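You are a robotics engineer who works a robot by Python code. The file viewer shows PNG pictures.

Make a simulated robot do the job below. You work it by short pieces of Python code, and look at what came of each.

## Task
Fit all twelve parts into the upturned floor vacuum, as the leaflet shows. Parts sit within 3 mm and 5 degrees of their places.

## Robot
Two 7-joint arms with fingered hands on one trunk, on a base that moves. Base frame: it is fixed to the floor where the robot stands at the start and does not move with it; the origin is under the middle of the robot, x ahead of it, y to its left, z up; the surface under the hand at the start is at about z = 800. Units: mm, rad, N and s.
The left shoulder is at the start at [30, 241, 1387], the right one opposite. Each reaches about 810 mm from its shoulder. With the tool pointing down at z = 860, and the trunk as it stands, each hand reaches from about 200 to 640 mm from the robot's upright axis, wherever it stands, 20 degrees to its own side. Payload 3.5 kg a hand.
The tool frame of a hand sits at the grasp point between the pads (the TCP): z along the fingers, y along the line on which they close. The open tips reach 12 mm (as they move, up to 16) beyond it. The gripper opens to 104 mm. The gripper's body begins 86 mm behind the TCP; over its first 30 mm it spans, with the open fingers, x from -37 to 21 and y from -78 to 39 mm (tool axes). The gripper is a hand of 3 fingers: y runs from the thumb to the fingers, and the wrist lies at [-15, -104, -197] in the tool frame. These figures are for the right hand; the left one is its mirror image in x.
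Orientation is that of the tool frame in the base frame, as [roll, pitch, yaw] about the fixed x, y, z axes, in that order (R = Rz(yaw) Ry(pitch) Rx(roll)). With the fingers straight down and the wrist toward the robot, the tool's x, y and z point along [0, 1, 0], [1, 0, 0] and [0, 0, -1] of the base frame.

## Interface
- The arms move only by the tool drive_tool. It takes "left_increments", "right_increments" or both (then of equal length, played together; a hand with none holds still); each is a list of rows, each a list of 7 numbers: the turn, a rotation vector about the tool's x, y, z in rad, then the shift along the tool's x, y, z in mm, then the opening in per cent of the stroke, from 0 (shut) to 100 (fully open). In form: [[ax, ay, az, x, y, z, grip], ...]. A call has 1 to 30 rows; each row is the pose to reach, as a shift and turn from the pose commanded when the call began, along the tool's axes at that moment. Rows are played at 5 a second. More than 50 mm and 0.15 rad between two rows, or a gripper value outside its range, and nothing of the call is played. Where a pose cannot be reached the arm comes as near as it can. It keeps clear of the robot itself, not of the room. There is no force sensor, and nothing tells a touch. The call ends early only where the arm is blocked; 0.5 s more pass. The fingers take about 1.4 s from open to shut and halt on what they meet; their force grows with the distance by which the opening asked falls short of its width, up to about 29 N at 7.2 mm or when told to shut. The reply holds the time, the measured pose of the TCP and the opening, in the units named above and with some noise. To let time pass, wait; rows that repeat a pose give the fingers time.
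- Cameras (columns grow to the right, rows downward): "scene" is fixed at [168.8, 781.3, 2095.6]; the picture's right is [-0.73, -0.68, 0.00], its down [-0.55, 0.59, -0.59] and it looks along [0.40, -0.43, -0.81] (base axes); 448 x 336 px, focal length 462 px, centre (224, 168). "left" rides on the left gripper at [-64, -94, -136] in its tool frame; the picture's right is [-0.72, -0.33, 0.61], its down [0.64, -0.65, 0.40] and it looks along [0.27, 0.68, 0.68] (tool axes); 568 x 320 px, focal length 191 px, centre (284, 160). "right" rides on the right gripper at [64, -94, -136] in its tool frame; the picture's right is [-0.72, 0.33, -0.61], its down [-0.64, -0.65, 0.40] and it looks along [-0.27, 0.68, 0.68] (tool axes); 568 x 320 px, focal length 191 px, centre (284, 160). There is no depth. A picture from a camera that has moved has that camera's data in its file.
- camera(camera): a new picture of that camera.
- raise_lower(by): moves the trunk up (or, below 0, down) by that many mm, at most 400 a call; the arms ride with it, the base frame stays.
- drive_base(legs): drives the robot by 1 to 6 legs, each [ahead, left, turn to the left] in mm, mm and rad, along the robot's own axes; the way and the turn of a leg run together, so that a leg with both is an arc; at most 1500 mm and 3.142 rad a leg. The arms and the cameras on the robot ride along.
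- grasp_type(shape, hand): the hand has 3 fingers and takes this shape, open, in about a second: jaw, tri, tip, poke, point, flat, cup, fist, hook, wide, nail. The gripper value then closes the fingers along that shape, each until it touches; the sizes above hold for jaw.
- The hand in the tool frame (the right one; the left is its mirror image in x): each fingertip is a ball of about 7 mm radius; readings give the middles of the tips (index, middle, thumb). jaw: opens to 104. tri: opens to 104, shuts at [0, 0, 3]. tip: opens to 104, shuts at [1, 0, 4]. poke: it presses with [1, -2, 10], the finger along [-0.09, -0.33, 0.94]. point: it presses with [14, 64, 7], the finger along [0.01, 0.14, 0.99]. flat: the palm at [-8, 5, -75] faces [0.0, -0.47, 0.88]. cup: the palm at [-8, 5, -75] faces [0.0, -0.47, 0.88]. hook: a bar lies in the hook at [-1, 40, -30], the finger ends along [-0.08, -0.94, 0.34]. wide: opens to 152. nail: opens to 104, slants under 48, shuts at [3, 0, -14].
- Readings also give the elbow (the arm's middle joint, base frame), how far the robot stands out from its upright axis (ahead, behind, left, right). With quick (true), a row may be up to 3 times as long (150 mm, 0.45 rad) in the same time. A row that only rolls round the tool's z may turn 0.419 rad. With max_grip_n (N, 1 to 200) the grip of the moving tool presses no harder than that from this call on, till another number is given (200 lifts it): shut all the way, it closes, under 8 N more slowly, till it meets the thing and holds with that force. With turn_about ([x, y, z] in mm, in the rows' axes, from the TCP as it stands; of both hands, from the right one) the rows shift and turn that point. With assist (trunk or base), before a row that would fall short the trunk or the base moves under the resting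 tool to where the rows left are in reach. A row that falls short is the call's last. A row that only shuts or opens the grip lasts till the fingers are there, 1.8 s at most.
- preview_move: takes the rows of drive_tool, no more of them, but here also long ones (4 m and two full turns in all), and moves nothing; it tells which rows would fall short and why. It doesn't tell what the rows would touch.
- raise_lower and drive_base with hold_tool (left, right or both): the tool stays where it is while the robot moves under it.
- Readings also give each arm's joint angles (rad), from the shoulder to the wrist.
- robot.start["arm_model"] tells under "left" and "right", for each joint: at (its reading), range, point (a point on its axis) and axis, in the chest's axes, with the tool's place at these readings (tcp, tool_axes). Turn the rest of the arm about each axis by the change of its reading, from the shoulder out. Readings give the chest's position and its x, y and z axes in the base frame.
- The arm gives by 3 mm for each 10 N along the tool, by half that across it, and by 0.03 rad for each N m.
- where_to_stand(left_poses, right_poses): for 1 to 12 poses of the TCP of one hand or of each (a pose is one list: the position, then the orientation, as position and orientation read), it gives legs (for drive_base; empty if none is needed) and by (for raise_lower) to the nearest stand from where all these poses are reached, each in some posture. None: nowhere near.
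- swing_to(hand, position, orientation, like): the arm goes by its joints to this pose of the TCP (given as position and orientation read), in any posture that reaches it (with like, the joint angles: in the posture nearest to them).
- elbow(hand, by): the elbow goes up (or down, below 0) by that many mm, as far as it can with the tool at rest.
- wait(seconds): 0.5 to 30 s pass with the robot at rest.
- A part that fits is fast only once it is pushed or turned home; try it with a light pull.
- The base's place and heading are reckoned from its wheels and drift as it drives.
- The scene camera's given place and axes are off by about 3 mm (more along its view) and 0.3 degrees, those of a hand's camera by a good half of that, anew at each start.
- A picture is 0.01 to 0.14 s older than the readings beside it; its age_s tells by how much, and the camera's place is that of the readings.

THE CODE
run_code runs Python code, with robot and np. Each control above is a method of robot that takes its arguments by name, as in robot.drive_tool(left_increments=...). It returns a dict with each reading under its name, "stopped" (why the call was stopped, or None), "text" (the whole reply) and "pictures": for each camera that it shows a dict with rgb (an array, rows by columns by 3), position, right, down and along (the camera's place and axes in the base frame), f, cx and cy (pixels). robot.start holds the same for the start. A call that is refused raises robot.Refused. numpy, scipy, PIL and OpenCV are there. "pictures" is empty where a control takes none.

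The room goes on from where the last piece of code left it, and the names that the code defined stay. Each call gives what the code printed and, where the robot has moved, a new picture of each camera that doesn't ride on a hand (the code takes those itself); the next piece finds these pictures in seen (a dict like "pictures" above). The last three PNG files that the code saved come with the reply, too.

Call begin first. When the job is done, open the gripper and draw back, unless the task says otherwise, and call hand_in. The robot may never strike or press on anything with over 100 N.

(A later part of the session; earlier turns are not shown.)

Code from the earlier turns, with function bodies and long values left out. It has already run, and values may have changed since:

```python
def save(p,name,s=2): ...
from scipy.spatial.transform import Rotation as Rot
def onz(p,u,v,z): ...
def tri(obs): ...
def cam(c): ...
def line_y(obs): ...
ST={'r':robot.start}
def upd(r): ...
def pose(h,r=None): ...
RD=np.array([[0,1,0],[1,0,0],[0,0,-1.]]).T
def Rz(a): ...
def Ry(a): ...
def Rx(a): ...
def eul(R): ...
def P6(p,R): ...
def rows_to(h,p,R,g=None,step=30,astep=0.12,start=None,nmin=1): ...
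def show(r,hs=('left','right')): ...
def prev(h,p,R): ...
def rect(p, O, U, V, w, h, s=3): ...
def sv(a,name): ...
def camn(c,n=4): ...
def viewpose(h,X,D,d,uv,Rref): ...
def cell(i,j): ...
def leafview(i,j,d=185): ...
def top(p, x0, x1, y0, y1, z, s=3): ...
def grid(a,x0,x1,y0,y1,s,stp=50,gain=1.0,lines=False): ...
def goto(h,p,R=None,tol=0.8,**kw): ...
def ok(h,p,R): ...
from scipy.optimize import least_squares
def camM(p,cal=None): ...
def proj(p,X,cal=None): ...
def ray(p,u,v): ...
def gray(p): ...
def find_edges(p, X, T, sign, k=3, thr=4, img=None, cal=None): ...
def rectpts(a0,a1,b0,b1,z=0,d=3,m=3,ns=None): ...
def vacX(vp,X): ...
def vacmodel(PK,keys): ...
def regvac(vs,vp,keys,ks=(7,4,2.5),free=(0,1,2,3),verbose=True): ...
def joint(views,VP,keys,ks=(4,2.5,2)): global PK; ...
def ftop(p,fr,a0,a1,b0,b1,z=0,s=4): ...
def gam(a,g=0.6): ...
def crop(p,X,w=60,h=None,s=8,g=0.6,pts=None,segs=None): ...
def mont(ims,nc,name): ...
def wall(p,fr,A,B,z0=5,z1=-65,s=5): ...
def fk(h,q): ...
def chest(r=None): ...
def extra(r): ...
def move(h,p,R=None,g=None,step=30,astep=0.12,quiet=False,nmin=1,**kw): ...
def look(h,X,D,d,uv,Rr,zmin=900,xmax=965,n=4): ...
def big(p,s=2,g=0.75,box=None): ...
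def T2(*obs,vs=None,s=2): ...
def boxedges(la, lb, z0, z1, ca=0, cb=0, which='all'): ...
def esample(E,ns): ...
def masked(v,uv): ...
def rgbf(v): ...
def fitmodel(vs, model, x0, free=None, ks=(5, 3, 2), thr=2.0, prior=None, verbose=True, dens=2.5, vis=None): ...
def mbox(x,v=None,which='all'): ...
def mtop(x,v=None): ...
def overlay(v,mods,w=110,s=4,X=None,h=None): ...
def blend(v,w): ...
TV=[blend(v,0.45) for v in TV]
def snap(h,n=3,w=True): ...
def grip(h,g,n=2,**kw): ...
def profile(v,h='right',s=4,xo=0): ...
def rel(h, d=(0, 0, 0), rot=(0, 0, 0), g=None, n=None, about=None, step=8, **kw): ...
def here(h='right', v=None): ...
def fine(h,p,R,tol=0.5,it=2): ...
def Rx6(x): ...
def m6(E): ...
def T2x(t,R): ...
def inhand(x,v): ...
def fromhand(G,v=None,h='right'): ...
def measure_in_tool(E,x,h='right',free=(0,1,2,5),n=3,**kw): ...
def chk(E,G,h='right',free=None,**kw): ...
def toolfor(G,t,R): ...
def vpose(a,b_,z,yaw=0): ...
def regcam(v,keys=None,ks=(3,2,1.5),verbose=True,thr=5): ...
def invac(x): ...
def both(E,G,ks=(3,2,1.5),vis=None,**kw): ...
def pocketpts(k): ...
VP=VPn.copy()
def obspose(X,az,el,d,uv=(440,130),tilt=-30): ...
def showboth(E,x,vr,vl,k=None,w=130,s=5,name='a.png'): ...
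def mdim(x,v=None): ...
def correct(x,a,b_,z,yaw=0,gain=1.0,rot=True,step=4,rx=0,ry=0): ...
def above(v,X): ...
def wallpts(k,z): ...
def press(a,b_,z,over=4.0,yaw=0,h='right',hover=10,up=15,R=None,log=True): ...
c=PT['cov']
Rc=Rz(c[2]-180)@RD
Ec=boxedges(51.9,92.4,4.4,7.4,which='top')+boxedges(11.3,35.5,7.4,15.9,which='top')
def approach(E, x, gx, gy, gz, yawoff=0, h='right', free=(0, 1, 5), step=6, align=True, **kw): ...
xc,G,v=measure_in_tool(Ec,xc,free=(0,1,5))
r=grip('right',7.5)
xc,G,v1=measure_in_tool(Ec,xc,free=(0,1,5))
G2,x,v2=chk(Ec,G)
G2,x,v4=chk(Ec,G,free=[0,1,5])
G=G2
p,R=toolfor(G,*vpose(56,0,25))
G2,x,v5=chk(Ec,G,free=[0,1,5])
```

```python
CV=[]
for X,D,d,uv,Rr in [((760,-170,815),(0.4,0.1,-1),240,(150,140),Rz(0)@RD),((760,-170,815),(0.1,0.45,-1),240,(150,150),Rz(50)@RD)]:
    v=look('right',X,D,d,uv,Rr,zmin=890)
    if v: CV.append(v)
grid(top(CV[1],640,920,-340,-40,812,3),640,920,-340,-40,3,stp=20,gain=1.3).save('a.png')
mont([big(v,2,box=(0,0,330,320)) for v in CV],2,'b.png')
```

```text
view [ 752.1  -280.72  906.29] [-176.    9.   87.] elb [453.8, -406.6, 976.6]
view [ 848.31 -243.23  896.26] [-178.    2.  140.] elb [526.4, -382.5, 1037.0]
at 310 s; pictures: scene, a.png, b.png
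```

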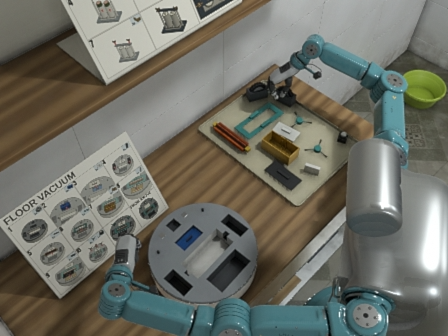

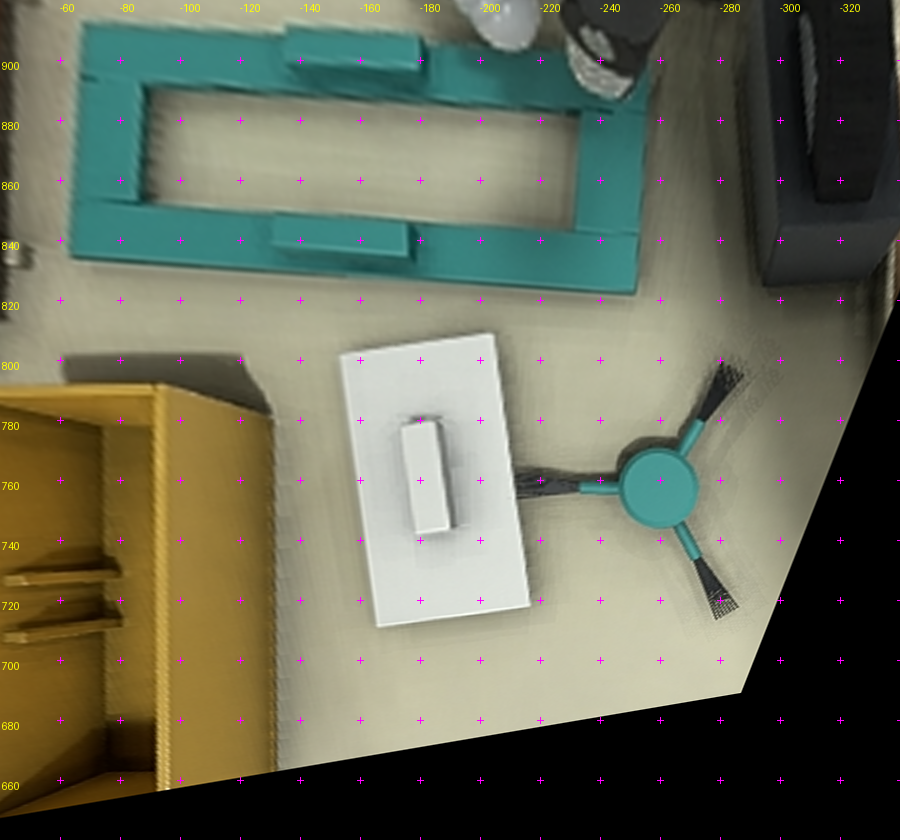

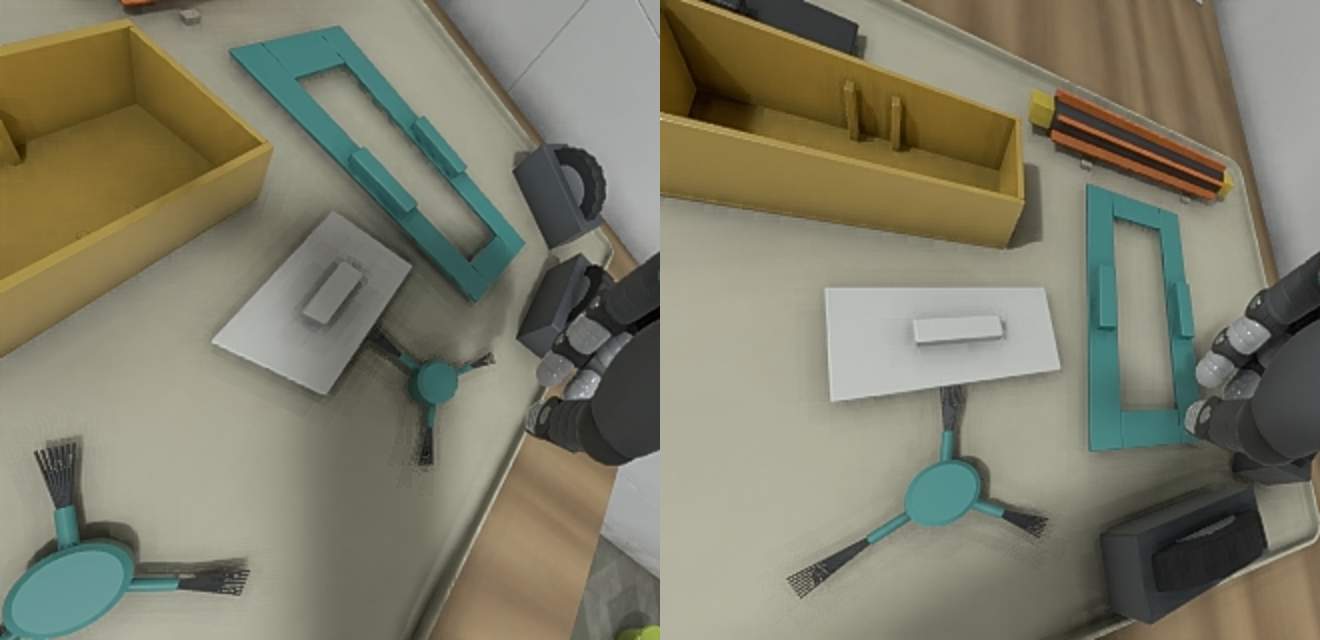

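```python
xc=fitmodel(CV,m6(Ec),[760,-185,804.7,0,0,97.7],ks=(4,2,1.5))
xc=np.array([xc[0],xc[1],804.7,0,0,xc[5]-180])
move('right',(800,-220,940),Rz(20)@RD,quiet=True)
upd(robot.grasp_type(shape='nail',hand='right')); r=grip('right',19,max_grip_n=200); print(r['right_opening'],r['right_fingertips'])
Rc=Rz(xc[5])@RD
print(prev('right',(xc[0],xc[1],900),Rc))
move('right',(790,-150,940),Rz(-30)@RD,quiet=True)
move('right',(xc[0],xc[1]-2,900),Rc); print(prev('right',(xc[0],xc[1],803),Rc))
goto('right',(xc[0]-2.5,xc[1]-1,850),Rc,quiet=False)
xc,G,v=measure_in_tool(Ec,xc,free=(0,1,5)); print(G[0])
mont([big(v,2),overlay(v,[(m6(Ec),xc)],w=140,s=4)],1,'a.png')
```

```text
[760.11, -185.66, 806.21, 0.71, 0.84, 97.97] n 250 mad 0.16 sd [0.13, 0.08, 0.21, 0.29, 0.34, 0.14]
19.2 [[3.2, 16.4, -14.0], [-8.9, -4.7, -48.4], [2.0, -17.7, -15.0]]
every row is in reach
right fingertips at the last pose, as now bent (base frame): [[764.0, -201.0, 915.0], [749.0, -182.0, 949.0], [758.0, -167.0, 916.0]]
right at [ 759.3 -188.6  901.2] err [-0.81 -0.94  1.2 ] ang [-0.  -0.1  0.2] open 19.2 elb [583.4, -323.2, 1109.6] q [2.69, 1.22, -2.33, 2.0, 1.43, -2.02, 2.47]
every row is in reach
right fingertips at the last pose, as now bent (base frame): [[767.0, -203.0, 815.0], [753.0, -184.0, 849.0], [761.0, -168.0, 817.0]]
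right at [ 758.2 -188.1  850.4] err [ 0.59 -1.44  0.4 ] ang [-0.1 -0.2 -0.2] open 19.2 elb [588.9, -323.9, 1097.4] q [2.57, 1.23, -2.35, 2.03, 1.37, -1.93, 2.55]
[760.01, -185.61, 804.7, 0.0, 0.0, -81.87] n 113 mad 0.21 sd [0.11, 0.08, 0.22]
[ 0.96 -1.42 46.09]
at 321 s; pictures: scene, a.png
```

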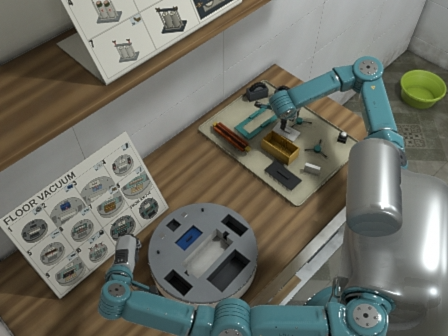

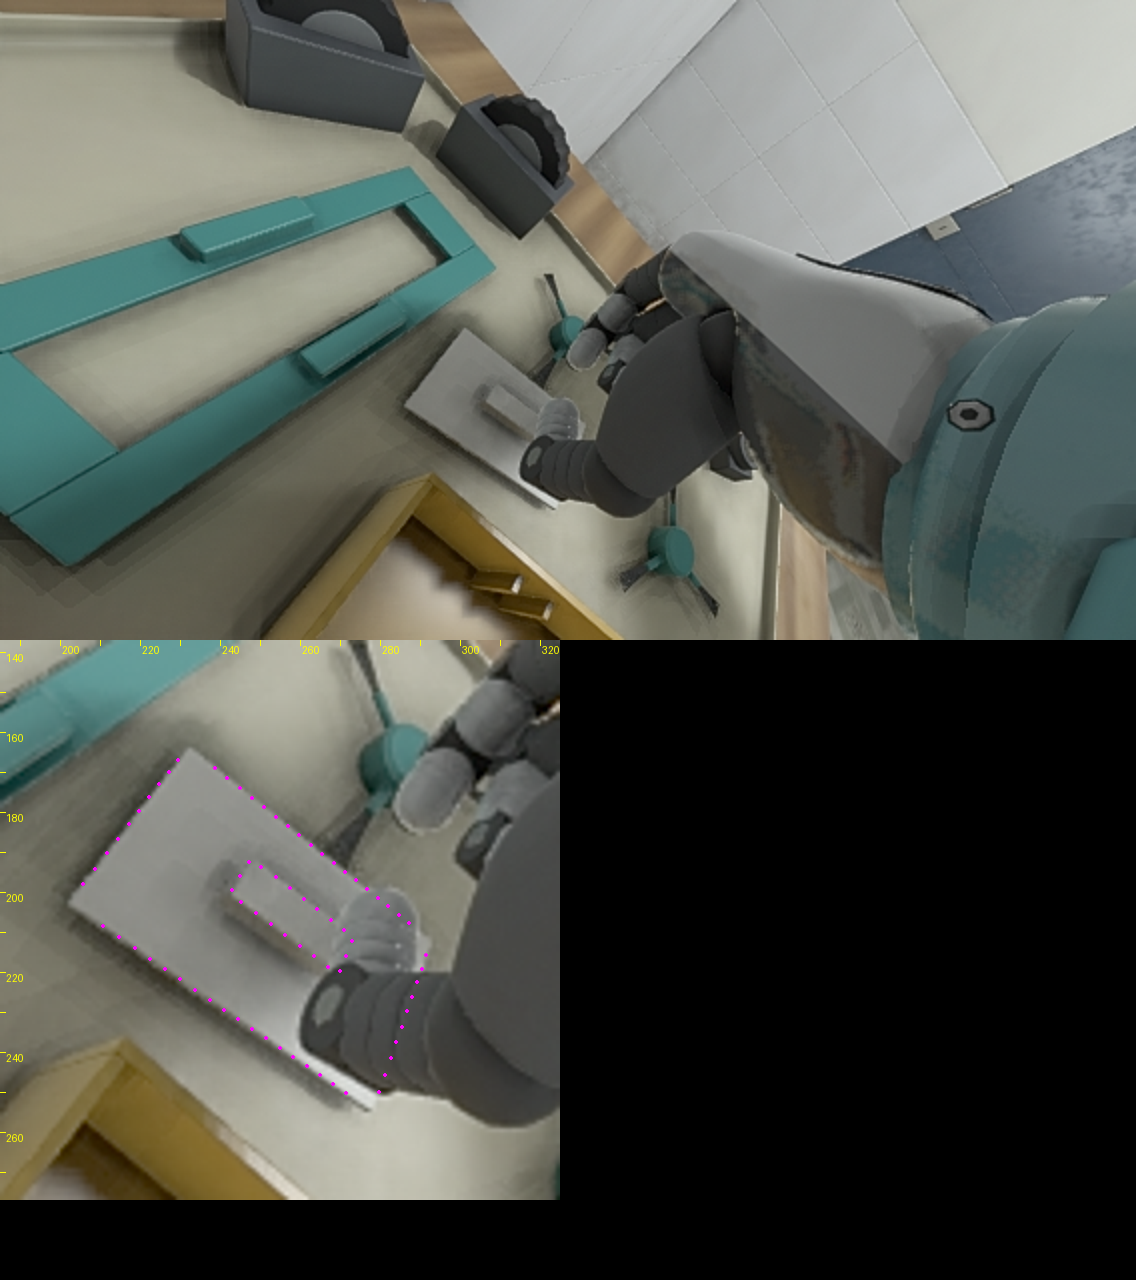

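```python
xc=approach(Ec,xc,2.5,-0.5,16)
xc=approach(Ec,xc,2.5,-0.5,7,step=4,align=False)
xc=approach(Ec,xc,2.5,-0.5,-0.5,step=3,align=False)
xc,G,v0=measure_in_tool(Ec,xc,free=(0,1,5)); print(G[0],ST['r']['right_fingertips'])
r=grip('right',0,max_grip_n=6); print(r['right_opening'],r['right_fingertips'])
xc,G,v1=measure_in_tool(Ec,xc,free=(0,1,5)); print(G[0])
rel('right',(0,0,8),step=3)
v2=snap('right'); print(ST['r']['right_opening'],ST['r']['right_fingertips']); upd(robot.wait(seconds=4)); v3=snap('right'); print(ST['r']['right_opening'],ST['r']['right_fingertips'])
mont([overlay(q,[(m6(Ec),fromhand(G,q))],w=130,s=5) for q in (v0,v1,v2,v3)],2,'a.png')
```

```text
was [ 1.   -1.41 46.09] x [ 759.99 -185.6   804.7     0.      0.    -81.87]
 was [ 1.88 -3.05 15.78] x [ 759.29 -183.7   804.7     0.      0.    -84.98]
 was [ 2.43 -0.27  7.9 ] x [ 760.63 -184.39  804.7     0.      0.    -82.82]
[759.95, -183.51, 804.7, 0.0, 0.0, -82.32] n 63 mad 0.31 sd [0.11, 0.2, 0.31]
[ 2.53 -0.18  0.2 ] [[2.9, 16.7, -13.9], [-8.8, -3.6, -46.6], [2.1, -17.7, -14.6]]
11.2 [[2.2, 10.2, -14.2], [-8.5, -4.3, -48.5], [2.6, -14.2, -14.7]]
[759.76, -182.54, 804.7, 0.0, 0.0, -81.86] n 63 mad 0.26 sd [0.11, 0.19, 0.34]
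[ 2.34 -1.02 -0.08]
8.4 [[4.5, 10.6, -14.6], [-9.4, -2.6, -59.1], [2.5, -13.2, -15.3]]
8.1 [[2.9, 9.9, -13.7], [-9.4, -2.6, -59.1], [4.1, -13.1, -14.7]]
at 334 s; pictures: scene, a.png
```

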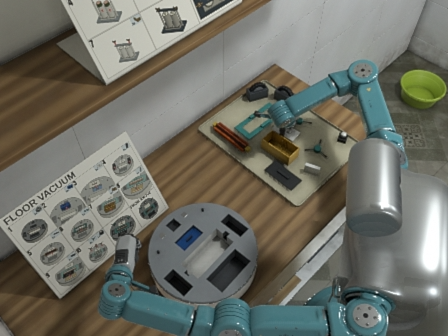

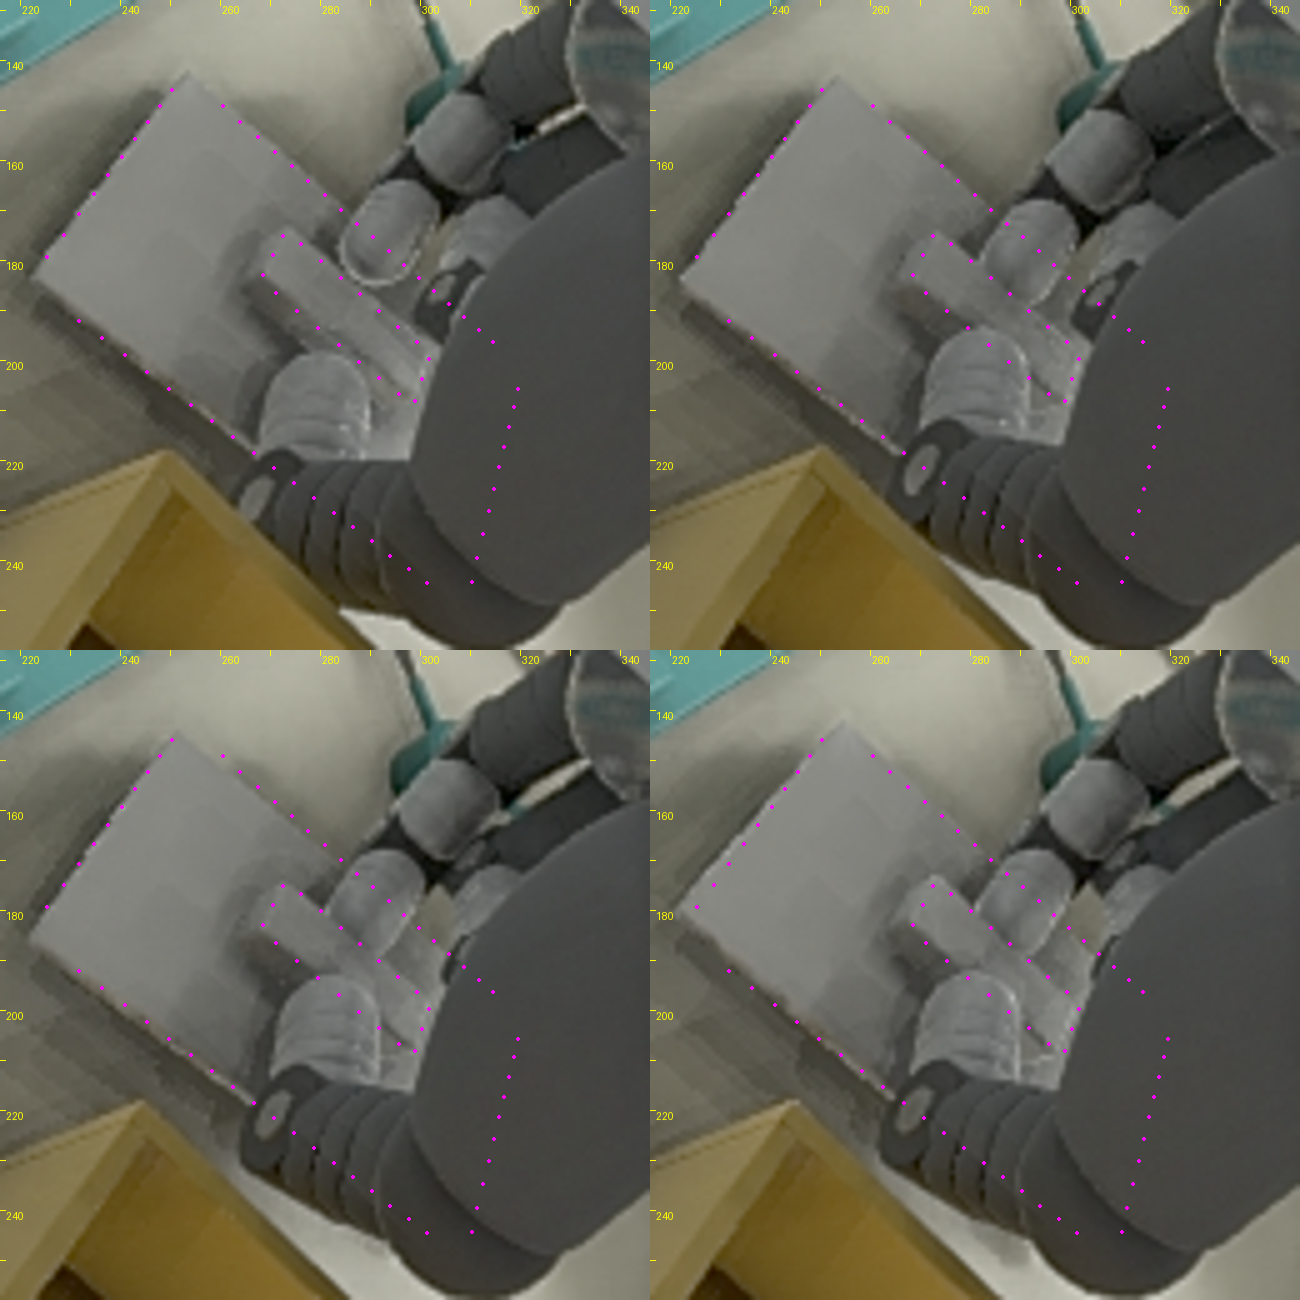

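```python
vs=[]
for i in range(4):
    upd(robot.wait(seconds=2.5)); vs.append(snap('right')); print(ST['r']['right_opening'],ST['r']['right_fingertips'])
mont([overlay(q,[(m6(Ec),fromhand(G,q))],w=130,s=5) for q in vs],2,'a.png')
```

```text
8.0 [[2.9, 9.9, -13.7], [-9.4, -2.6, -59.1], [3.4, -12.8, -15.0]]
8.0 [[2.9, 9.9, -13.7], [-9.4, -2.6, -59.1], [3.4, -12.8, -15.0]]
8.1 [[3.8, 10.2, -13.1], [-9.4, -2.6, -59.1], [3.4, -12.8, -15.0]]
8.1 [[3.8, 10.2, -13.1], [-9.4, -2.6, -59.1], [3.4, -12.8, -15.0]]
at 346 s; pictures: scene, a.png
```

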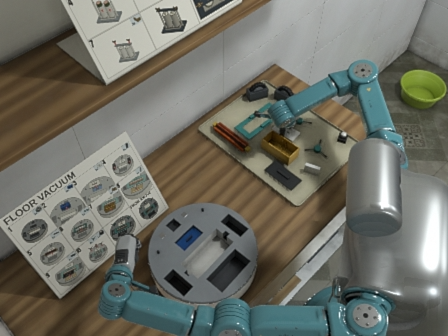

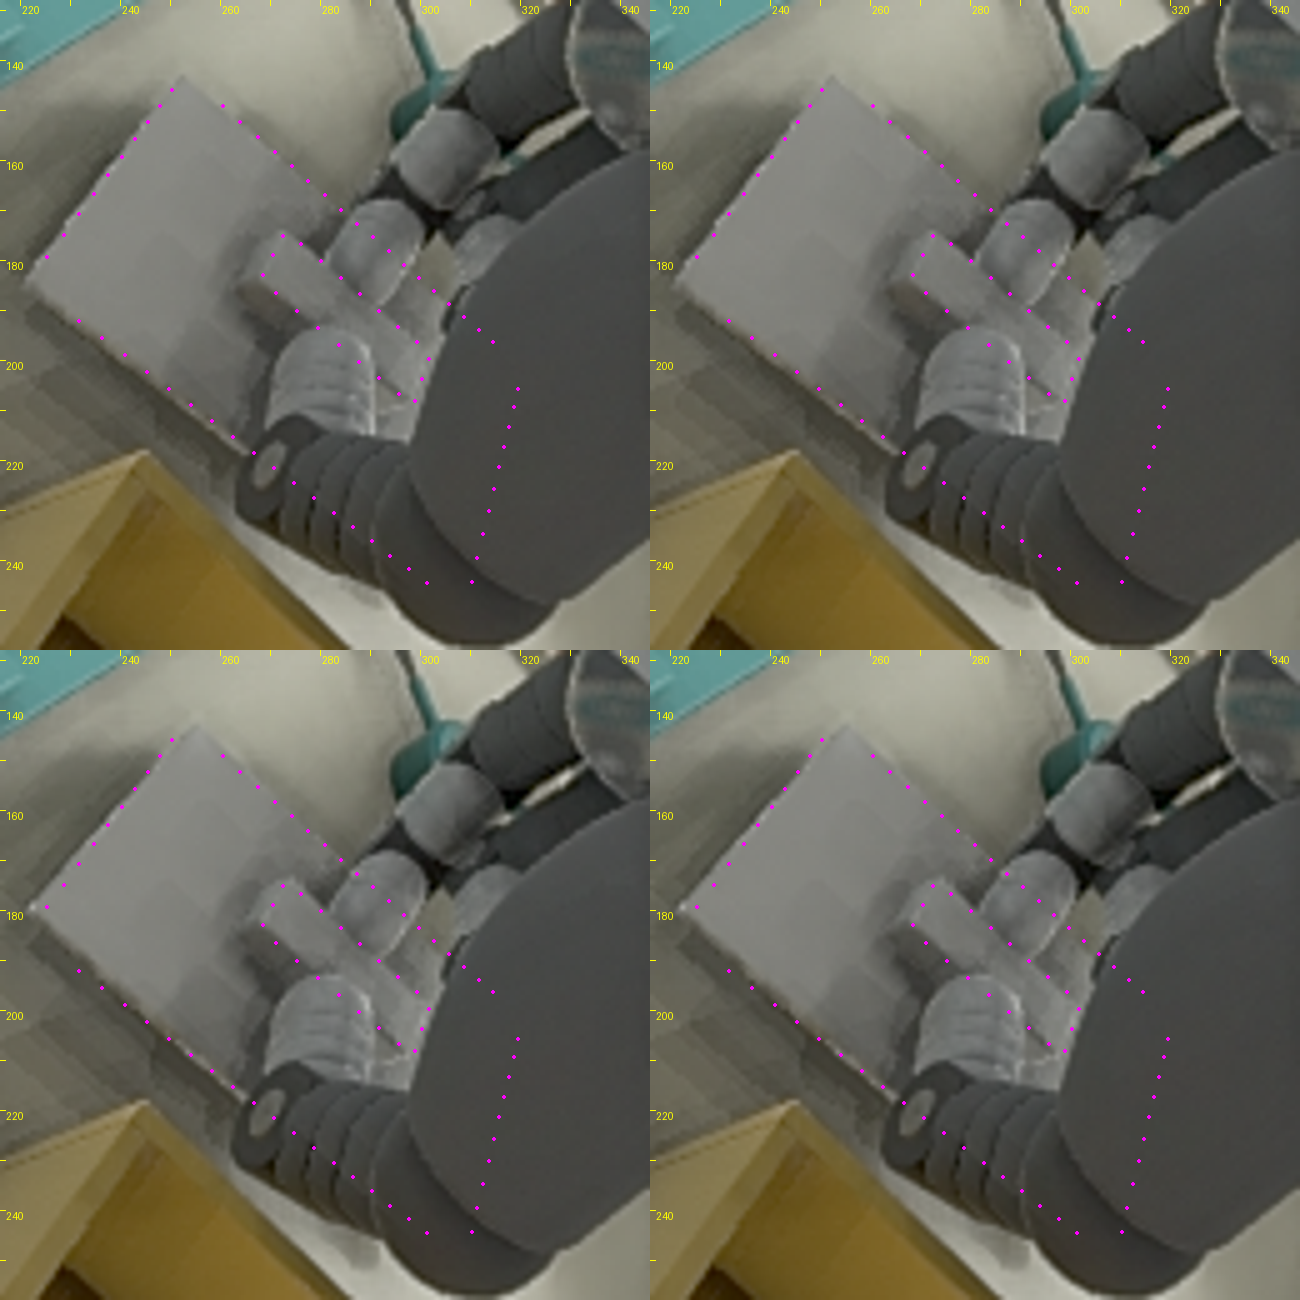

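```python
def held(lo=5):
    o=ST['r']['right_opening']; print('opening',o,ST['r']['right_fingertips'][0],ST['r']['right_fingertips'][2]); assert o>lo
rel('right',(0,-4,30),step=8); held()
rel('right',(0,0,45),step=12); held()
move('right',(790,-60,905),Rz(-50)@RD,step=20,astep=0.08,quiet=True); held()
move('right',(730,170,915),Rz(-10)@RD,step=22,astep=0.08,quiet=True); held()
vr=snap('right'); vl=snap('left',w=False)
VP=regvac([vr,vl],VP,['cas','whR','bin','whL'],ks=(5,3,2),free=(0,1,3))
p,R=toolfor(G,*vpose(56,0,18)); print(p)
move('right',p+[0,0,2],R,step=20,astep=0.08); held()
VKEYS=['cas','whL','whR','bin','well']
Ec=boxedges(51.9,92.4,4.4,7.4,which='top')+boxedges(11.3,35.5,7.4,15.9,which='top')
x,G,vr,vl=both(Ec,G,ks=(5,3,2))
showboth(Ec,x,vr,vl,w=160,s=4)
```

```text
opening 8.1 [3.8, 10.2, -13.1] [2.4, -12.7, -15.6]
opening 8.1 [3.8, 10.2, -13.1] [2.4, -12.7, -15.6]
opening 8.1 [3.8, 10.2, -13.1] [2.4, -12.7, -15.6]
opening 8.1 [3.8, 10.2, -13.1] [2.4, -12.7, -15.6]
vac [626.51, 377.82, 873.0, 2.28] n 134 mad 0.29
[683.58 377.75 890.92]
right at [682.9 374.4 889.7] err [-0.68 -3.35 -3.22] ang [-0.3 -0.1  0.1] open 8.1 elb [596.9, 76.5, 1100.4] q [2.11, -0.17, -1.73, 1.14, 1.22, -1.59, 1.72]
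opening 8.1 [3.8, 10.2, -13.1] [3.8, -13.0, -15.8]
 reg right [ 0.13 -1.08 -0.42  0.66  0.42 -5.28] n 116 inl 100 mad 0.06
 reg left [ 0.85  0.61 -0.13 -0.44 -5.3  -2.29] n 123 inl 118 mad 0.09
[682.69, 380.3, 891.9, -1.53, -2.03, 2.38] n 179 mad 0.42 sd [0.43, 0.78, 0.45, 0.18, 0.42, 0.38]
in vac [56.23  0.24 18.9  -1.53 -2.03  0.1 ] in hand [ 5.12 -0.81 -0.7 ] 8.1 [[3.8, 10.2, -13.1], [-9.4, -2.6, -59.1], [3.8, -13.0, -15.8]]
at 356 s; pictures: scene, a.png
```

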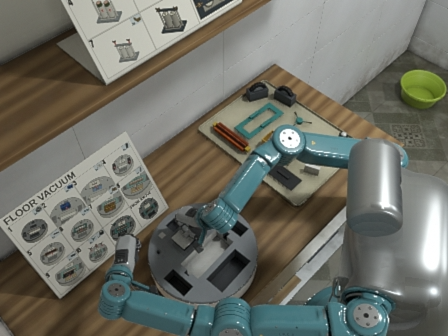

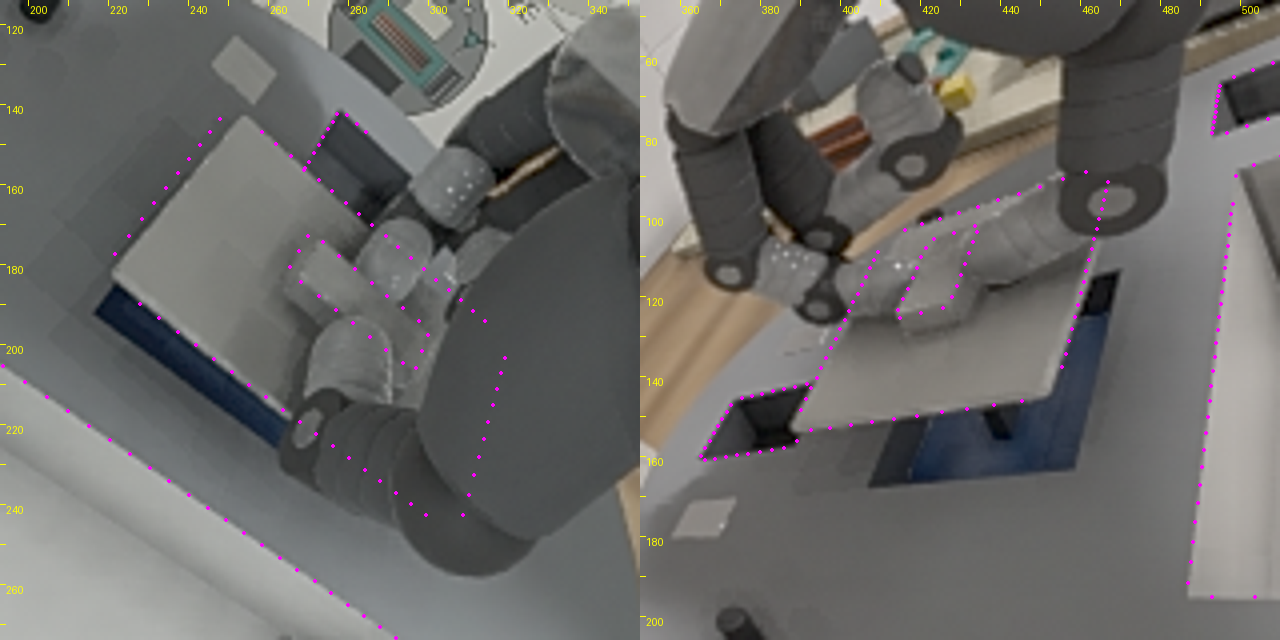

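```python
def plate(x,v=None):
    return boxedges(x[6],x[7],7.4-x[8],7.4)+boxedges(11.3,35.5,7.4,15.9,which='top'),Rx6(x),np.array(x[:3])
G0=(np.array([2.5,-1,0.]),G[1])
x0=fromhand(G0,vr); x0[3:5]=0
xd=fitmodel([vr,vl],plate,np.r_[x0,51.9,92.4,2.5],free=[0,1,2,3,4,5],ks=(3,2,1.5,1.2)); print(invac(xd[:6]),inhand(xd[:6],vr)[0])
xd=fitmodel([vr,vl],plate,xd,ks=(1.2,1.2)); print(invac(xd[:6]),inhand(xd[:6],vr)[0])
mont([overlay(q,[(plate,xd)],w=108,s=6) for q in (vr,vl)],2,'a.png')
```

```text
[682.69, 376.79, 890.95, -0.61, 0.02, 0.27, 51.9, 92.4, 2.5] n 175 mad 0.14 sd [0.36, 0.69, 0.41, 0.16, 0.35, 0.23]
[56.1  -3.27 17.95 -0.61  0.02 -2.02] [ 1.61 -0.97  0.26]
[682.58, 377.08, 891.08, -1.3, 0.18, -0.41, 51.94, 90.14, 2.68] n 176 mad 0.14 sd [0.52, 1.11, 0.62, 0.57, 0.58, 0.53, 0.58, 1.33, 0.31]
[56.   -2.97 18.08 -1.3   0.18 -2.69] [ 1.91 -1.06  0.13]
at 356 s; pictures: a.png
```

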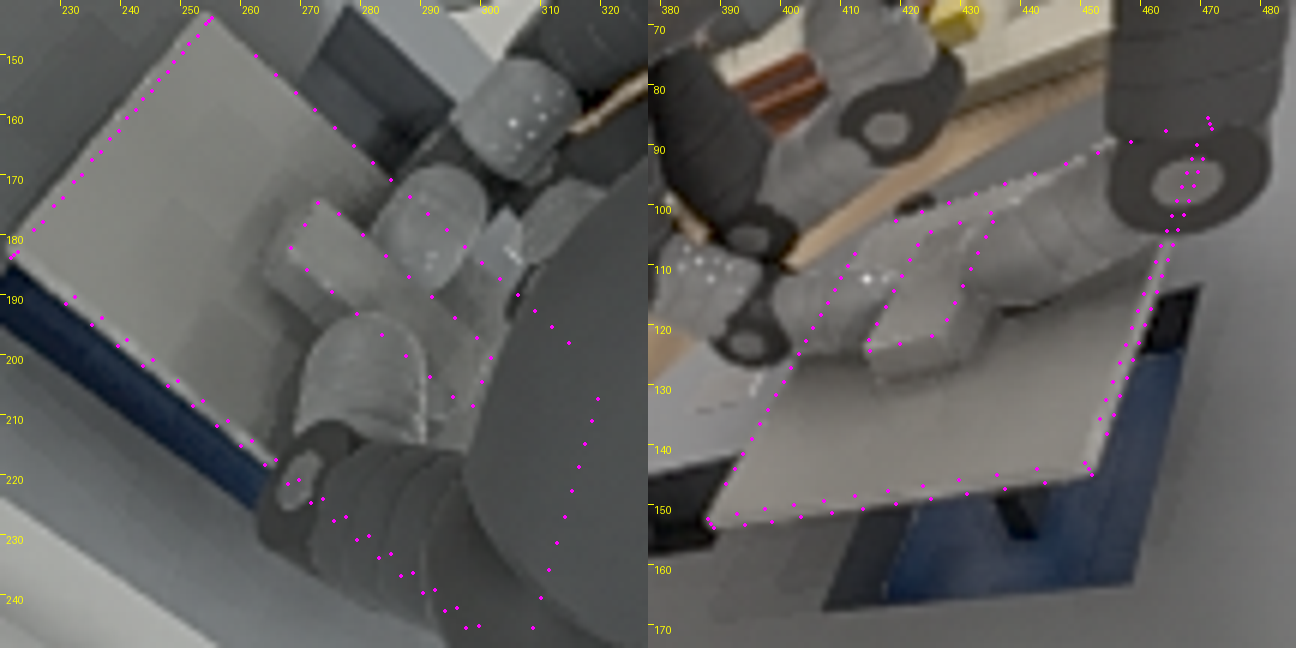

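```python
pc=fitmodel([TV[i] for i in (3,4,6,7,8,10,11,12)],plate,[762.3,-169,804.7,0,0,89.4,51.5,92,2.6],free=[0,1,2,5,6,7],ks=(1.5,1.2))
Ec=plate(pc)[0]
x=fitmodel([vr,vl],m6(Ec),xd[:6],ks=(1.5,1.2)); print(invac(x)); G=inhand(x,vr)
correct(x,56,0,6)
x,G,vr,vl=both(Ec,G,ks=(3,2,1.2))
correct(x,56,0,2.0,gain=0.8)
x,G,vr,vl=both(Ec,G,ks=(2,1.2))
mont([overlay(q,[(m6(Ec),x)],w=108,s=6) for q in (vr,vl)],2,'a.png')
```

```text
[762.41, -168.97, 805.02, 0.0, 0.0, 89.38, 51.62, 91.83, 2.6] n 1110 mad 0.25 sd [0.07, 0.04, 0.09, 0.1, 0.09, 0.12]
[682.54, 377.09, 891.14, -0.7, -0.19, 0.12] n 177 mad 0.13 sd [0.38, 0.75, 0.45, 0.17, 0.36, 0.22]
[55.95 -2.96 18.14 -0.7  -0.19 -2.16]
 reg right [-0.37 -0.89 -0.5   0.23  0.42 -5.3 ] n 110 inl 94 mad 0.07
 reg left [ 0.84  0.53 -0.2  -0.41 -5.7  -1.89] n 131 inl 126 mad 0.08
[682.08, 381.47, 879.25, 0.26, 0.55, 2.7] n 199 mad 0.18 sd [0.12, 0.16, 0.14, 0.14, 0.25, 0.22]
in vac [55.67  1.43  6.25  0.26  0.55  0.41] in hand [ 3.09 -1.4  -0.52] 8.1 [[3.8, 10.2, -13.1], [-9.4, -2.6, -59.1], [3.8, -13.0, -15.8]]
 reg right [-0.35  0.13 -0.59  1.97  0.14 -4.28] n 108 inl 94 mad 0.07
 reg left [ 0.95  0.48 -0.32 -0.36 -6.05 -2.  ] n 125 inl 116 mad 0.08
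[682.84, 380.8, 875.59, 0.04, -1.73, 3.69] n 213 mad 0.28 sd [0.14, 0.16, 0.14, 0.13, 0.29, 0.19]
in vac [56.4   0.73  2.59  0.04 -1.73  1.4 ] in hand [ 2.42 -0.85 -0.04] 8.1 [[3.8, 10.2, -13.1], [-9.4, -2.6, -59.1], [3.8, -13.0, -15.8]]
at 359 s; pictures: scene, a.png
```

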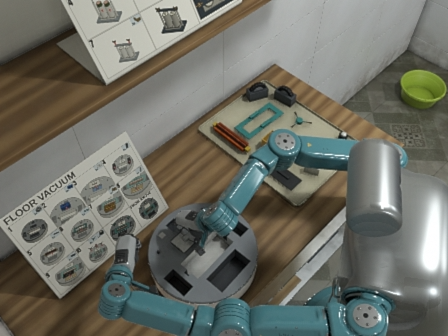

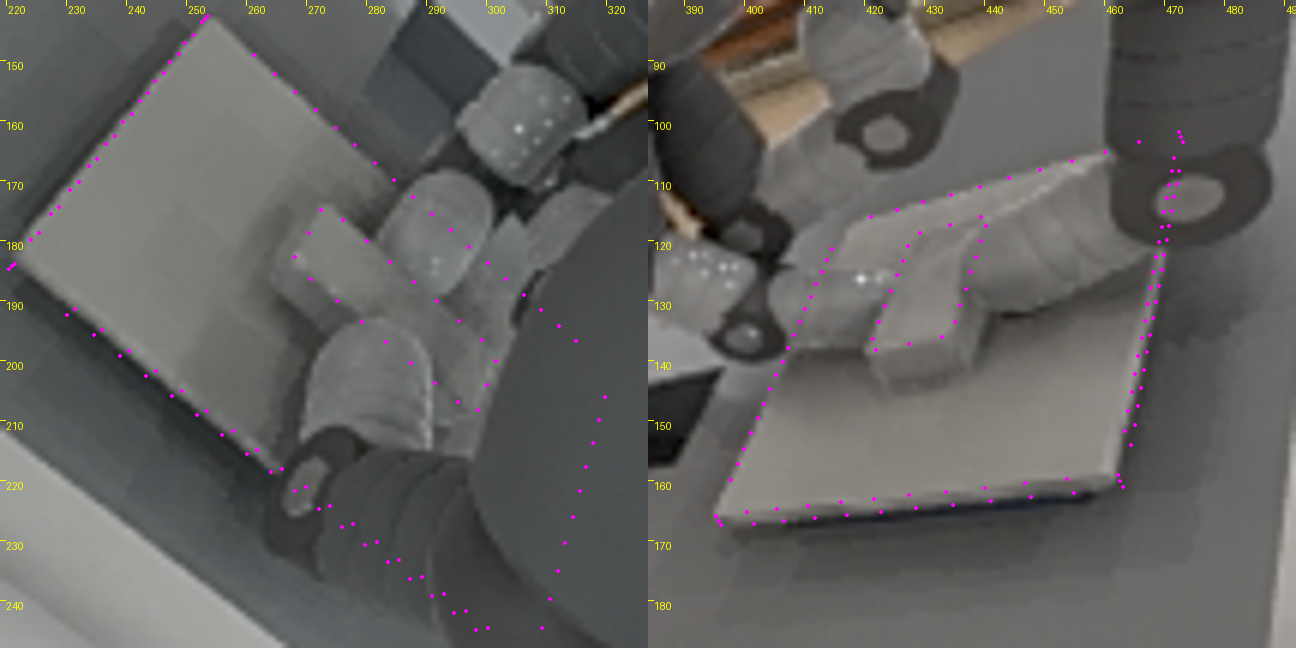

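```python
def sil(E): return [(A,B,n1*2,n2) for A,B,n1,n2 in E]
def fitmodel(vs,model,x0,free=None,ks=(5,3,2),thr=2.0,prior=None,verbose=True,dens=2.5,vis=None):
    x=np.array(x0,float); free=list(range(len(x))) if free is None else list(free)
    ns=[max(3,int(np.linalg.norm(e[1]-e[0])/dens)) for e in model(x,vs[0])[0]]
    def world(x,v):
        E,R,t=model(x,v); X,T,N1,N2=esample(E,ns); return X@R.T+t,T@R.T,N1@R.T,N2@R.T
    for k in ks:
        M=[]
        for v in vs:
            X,T,N1,N2=world(x,v); d=camM(v)[0]-X; d/=np.linalg.norm(d,axis=1)[:,None]
            nn=np.linalg.norm(N1,axis=1); so=nn>1.5
            d1=(d*N1).sum(1)/nn;d2=(d*N2).sum(1)
            e,n,g=find_edges(v,X,T,0,k=k,thr=thr,img=rgbf(v))
            g&=np.where(so,d1*d2<0,((d1>0.08)|(d2>0.08))&~((np.abs(d1)<0.08)|(np.abs(d2)<0.08)))&~masked(v,e)
            if vis: g&=vis(v,X)
            M.append((e,n,g))
        def f(y):
            q=x.copy();q[free]=y
            res=[((proj(v,world(q,v)[0][g])-e[g])*n[g]).sum(1) for v,(e,n,g) in zip(vs,M)]
            res.append((y-np.array(x0,float)[free])*0.05)
            if prior is not None: res.append(np.atleast_1d(prior(q)))
            return np.concatenate(res)
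        s=least_squares(f,x[free],loss='cauchy',f_scale=0.4 if k<4 else 1.0); x[free]=s.x
    global NINL; NINL=int((np.abs(s.fun)<0.5).sum()-len(free))
    if verbose:
        J=s.jac; sd=np.sqrt(np.diag(np.linalg.pinv(J.T@J)))*0.5
        print(np.round(x,2).tolist(),'n',len(s.fun),'inl',NINL,'mad',np.median(np.abs(s.fun)).round(2),'sd',np.round(sd,2).tolist())
    return x
def plate(x,v=None):
    return sil(boxedges(x[6],x[7],7.4-x[8],7.4))+boxedges(11.3,35.5,7.4,15.9,which='top'),Rx6(x),np.array(x[:3])
pc=fitmodel([TV[i] for i in (3,4,6,7,8,10,11,12)],plate,pc,free=[0,1,2,5,6,7],ks=(1.5,1.2))
Ec=plate(pc)[0]
x=fitmodel([vr,vl],m6(Ec),x,ks=(2,1.5,1.2)); print(invac(x)); G=inhand(x,vr)
mont([overlay(q,[(m6(Ec),x)],w=108,s=6) for q in (vr,vl)],2,'a.png')
```

```text
[762.28, -169.09, 805.28, 0.0, 0.0, 89.36, 51.63, 91.35, 2.6] n 1044 inl 809 mad 0.29 sd [0.09, 0.04, 0.12, 0.11, 0.1, 0.17]
[682.13, 381.4, 876.03, 0.03, 0.12, 2.07] n 184 inl 152 mad 0.09 sd [0.13, 0.1, 0.13, 0.14, 0.25, 0.19]
[55.71  1.36  3.03  0.03  0.12 -0.22]
at 359 s; pictures: a.png
```

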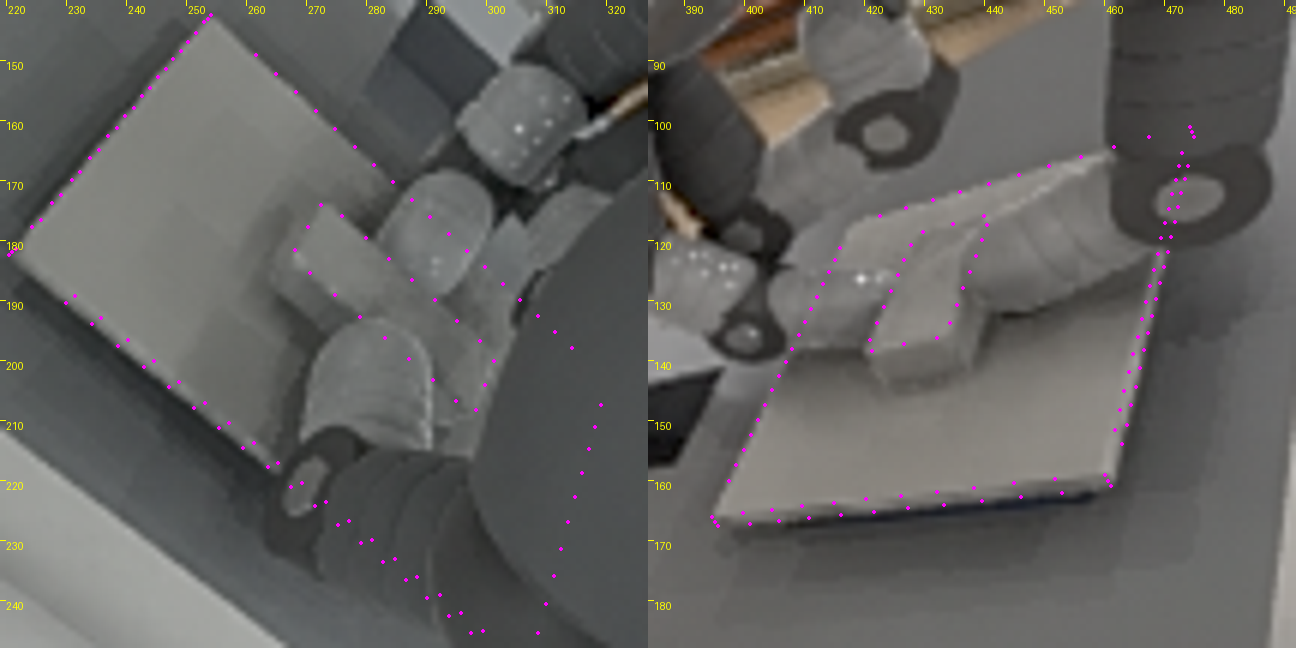

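```python
correct(x,56,0,1.5,gain=0.9,rot=False)
x,G,vr,vl=both(Ec,G,ks=(2,1.5,1.2)); e=invac(x)
if abs(e[0]-56)>0.7 or abs(e[1])>0.7:
    correct(x,56,0,1.0,gain=0.7,rot=False); x,G,vr,vl=both(Ec,G,ks=(2,1.5,1.2)); e=invac(x)
rel('right',(0,0,-5.3-e[2]),step=2)
x,G,vr,vl=both(Ec,G,ks=(3,2,1.2))
mont([overlay(q,[(m6(Ec),x)],w=108,s=6) for q in (vr,vl)],2,'a.png')
```

```text
reg right [-1.11 -0.63 -0.43  1.31  0.3  -5.15] n 108 inl 93 mad 0.07
 reg left [ 0.9   0.5  -0.29 -0.33 -5.97 -1.97] n 125 inl 119 mad 0.08
[682.88, 379.26, 875.0, 0.0, 0.06, 2.02] n 191 inl 159 mad 0.09 sd [0.12, 0.1, 0.13, 0.14, 0.25, 0.17]
in vac [56.38 -0.81  2.    0.    0.06 -0.26] in hand [ 3.07 -1.48 -0.48] 8.1 [[3.8, 10.2, -13.1], [-9.4, -2.6, -59.1], [3.8, -13.0, -15.8]]
 reg right [-0.37 -0.93 -0.46  0.78  0.23 -4.1 ] n 111 inl 92 mad 0.07
 reg left [ 0.86  0.46 -0.28 -0.38 -5.81 -1.82] n 120 inl 114 mad 0.09
[681.98, 380.05, 873.99, 0.16, 0.15, 2.09] n 185 inl 153 mad 0.09 sd [0.13, 0.11, 0.14, 0.15, 0.26, 0.18]
in vac [55.51  0.02  0.99  0.16  0.15 -0.2 ] in hand [ 3.08 -1.6  -0.68] 8.1 [[3.8, 10.2, -13.1], [-9.4, -2.6, -59.1], [3.8, -13.0, -15.8]]
 reg right [-0.51  0.11 -0.88  0.22  0.56 -4.51] n 110 inl 93 mad 0.07
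 reg left [ 0.58  0.16 -1.34 -0.25 -5.65 -0.78] n 122 inl 117 mad 0.09
[681.04, 380.57, 870.14, 1.27, 1.3, 1.95] n 191 inl 136 mad 0.24 sd [0.16, 0.11, 0.16, 0.17, 0.37, 0.21]
in vac [54.59  0.58 -2.86  1.27  1.3  -0.33] in hand [ 2.84 -2.94 -1.86] 8.4 [[4.1, 10.2, -14.1], [-9.4, -2.6, -59.1], [2.3, -14.4, -15.4]]
at 363 s; pictures: scene, a.png
```

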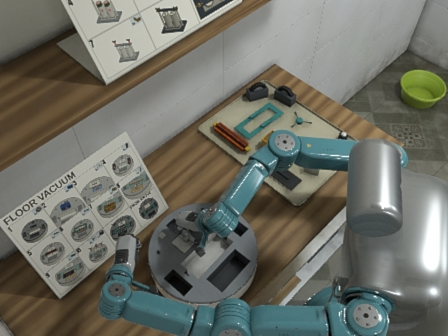

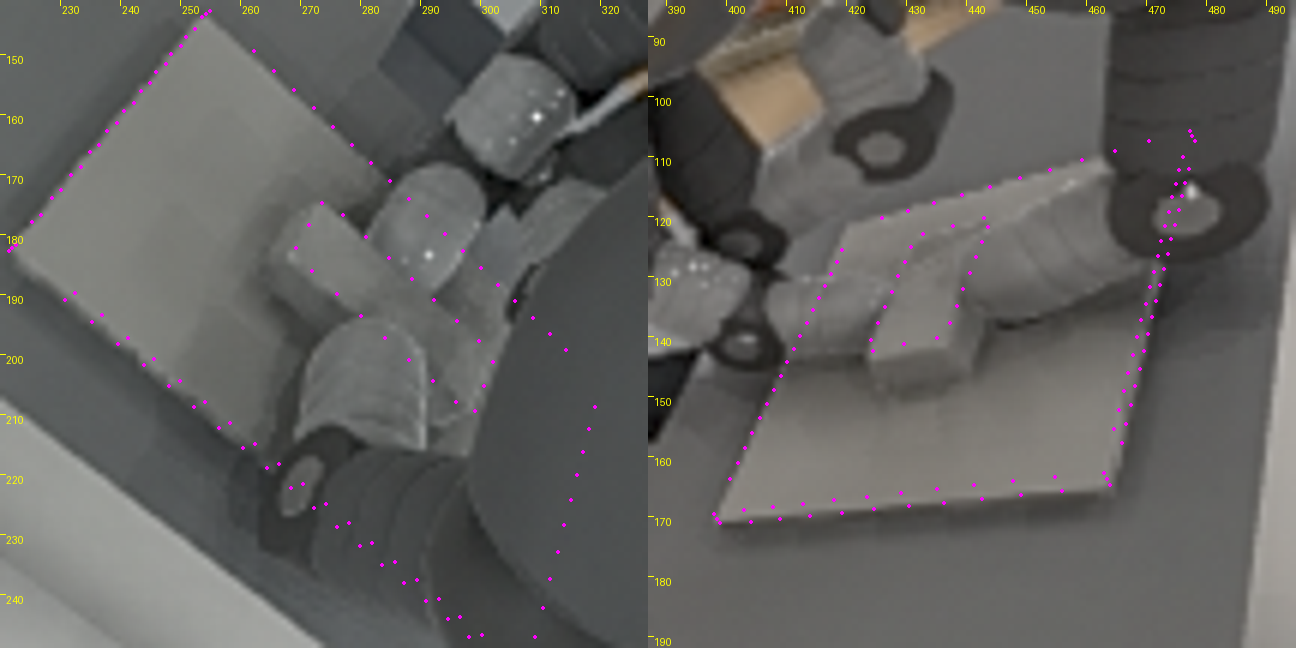

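```python
rel('right',Rz(VP[3])@[0.8,-0.4,-3],step=1.5)
x,G,vr,vl=both(Ec,G,ks=(3,2,1.2))
mont([overlay(q,[(m6(Ec),x)],w=108,s=6) for q in (vr,vl)],2,'a.png')
```

```text
reg right [-0.76 -0.71 -0.41  0.3   1.69 -5.09] n 106 inl 92 mad 0.08
 reg left [ 0.52  0.24 -1.29 -0.24 -5.34 -1.29] n 121 inl 118 mad 0.1
[681.22, 380.56, 870.12, 1.2, 1.38, 2.39] n 189 inl 136 mad 0.29 sd [0.17, 0.11, 0.18, 0.19, 0.37, 0.24]
in vac [54.77  0.56 -2.88  1.2   1.38  0.11] in hand [ 3.05 -2.63 -2.11] 8.7 [[4.1, 10.2, -14.1], [-9.4, -2.6, -59.1], [2.7, -13.0, -14.5]]
at 364 s; pictures: scene, a.png
```

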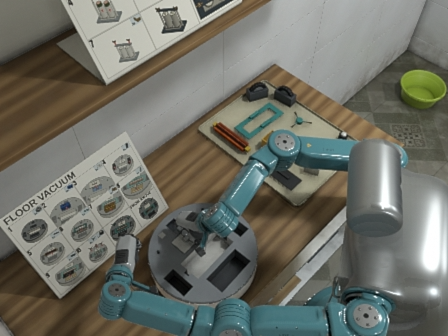

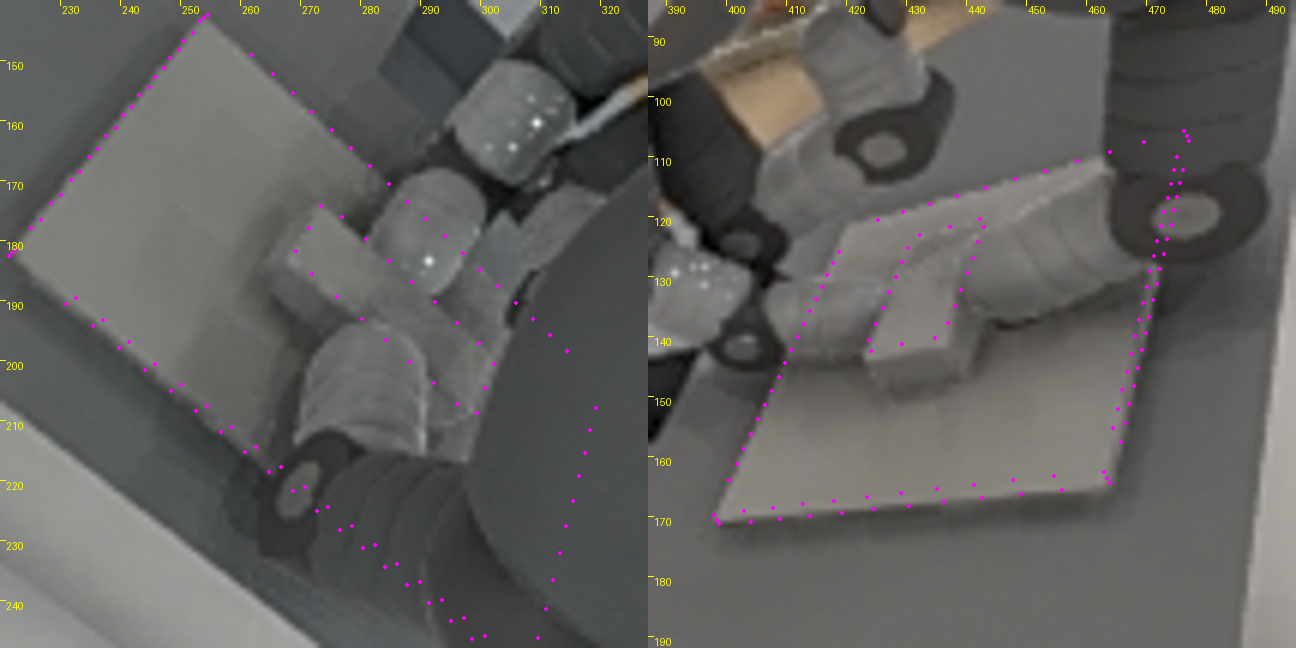

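```python
rel('right',(0,0,4),step=2)
grip('right',22,max_grip_n=200)
rel('right',(0,0,45),step=10)
MV=[regcam(snap('right')),regcam(snap('left',w=False))]
for D,d,uv,Rr in [((0.0,0.8,-1),230,(148,150),Rz(50)@RD),((0.7,0.4,-1),220,(148,130),Rz(10)@RD)]:
    v=look('right',vacX(VP,[50,0,0]),D,d,uv,Rr,zmin=900)
    if v: MV.append(regcam(v))
x=fitmodel(MV,m6(Ec),x,ks=(2,1.5,1.2)); print(invac(x))
xh=fitmodel(MV,m6(boxedges(11.3,35.5,7.4,15.9,which='top')),x,free=[0,1,2],ks=(2,1.5,1.2),dens=1.5); print(invac(xh))
mont([overlay(q,[(m6(Ec),x)],w=108,s=6) for q in MV],2,'a.png')
```

```text
reg right [-0.57  0.03 -0.73  0.26  0.3  -6.27] n 122 inl 106 mad 0.08
 reg left [ 0.93  0.59 -0.95 -0.33 -6.15 -1.79] n 131 inl 127 mad 0.08
view [775.27 300.75 920.34] [173. -10. 144.] elb [676.6, -101.8, 1051.0]
 reg right [-0.02 -0.52  0.27  4.63 -0.07 -4.49] n 149 inl 140 mad 0.07
view [677.34 255.58 927.05] [171.   2.  96.] elb [651.5, -27.7, 1119.7]
 reg right [-0.12  2.44  0.62 11.78 -2.96 -2.58] n 127 inl 113 mad 0.11
[682.16, 379.98, 868.98, -0.33, 1.36, 2.19] n 521 inl 391 mad 0.23 sd [0.06, 0.09, 0.1, 0.16, 0.19, 0.1]
[55.69 -0.06 -4.02 -0.33  1.36 -0.09]
[681.78, 379.53, 868.21, -0.33, 1.36, 2.19] n 205 inl 148 mad 0.23 sd [0.09, 0.13, 0.13]
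[55.3  -0.49 -4.79 -0.33  1.36 -0.09]
at 375 s; pictures: scene, a.png
```

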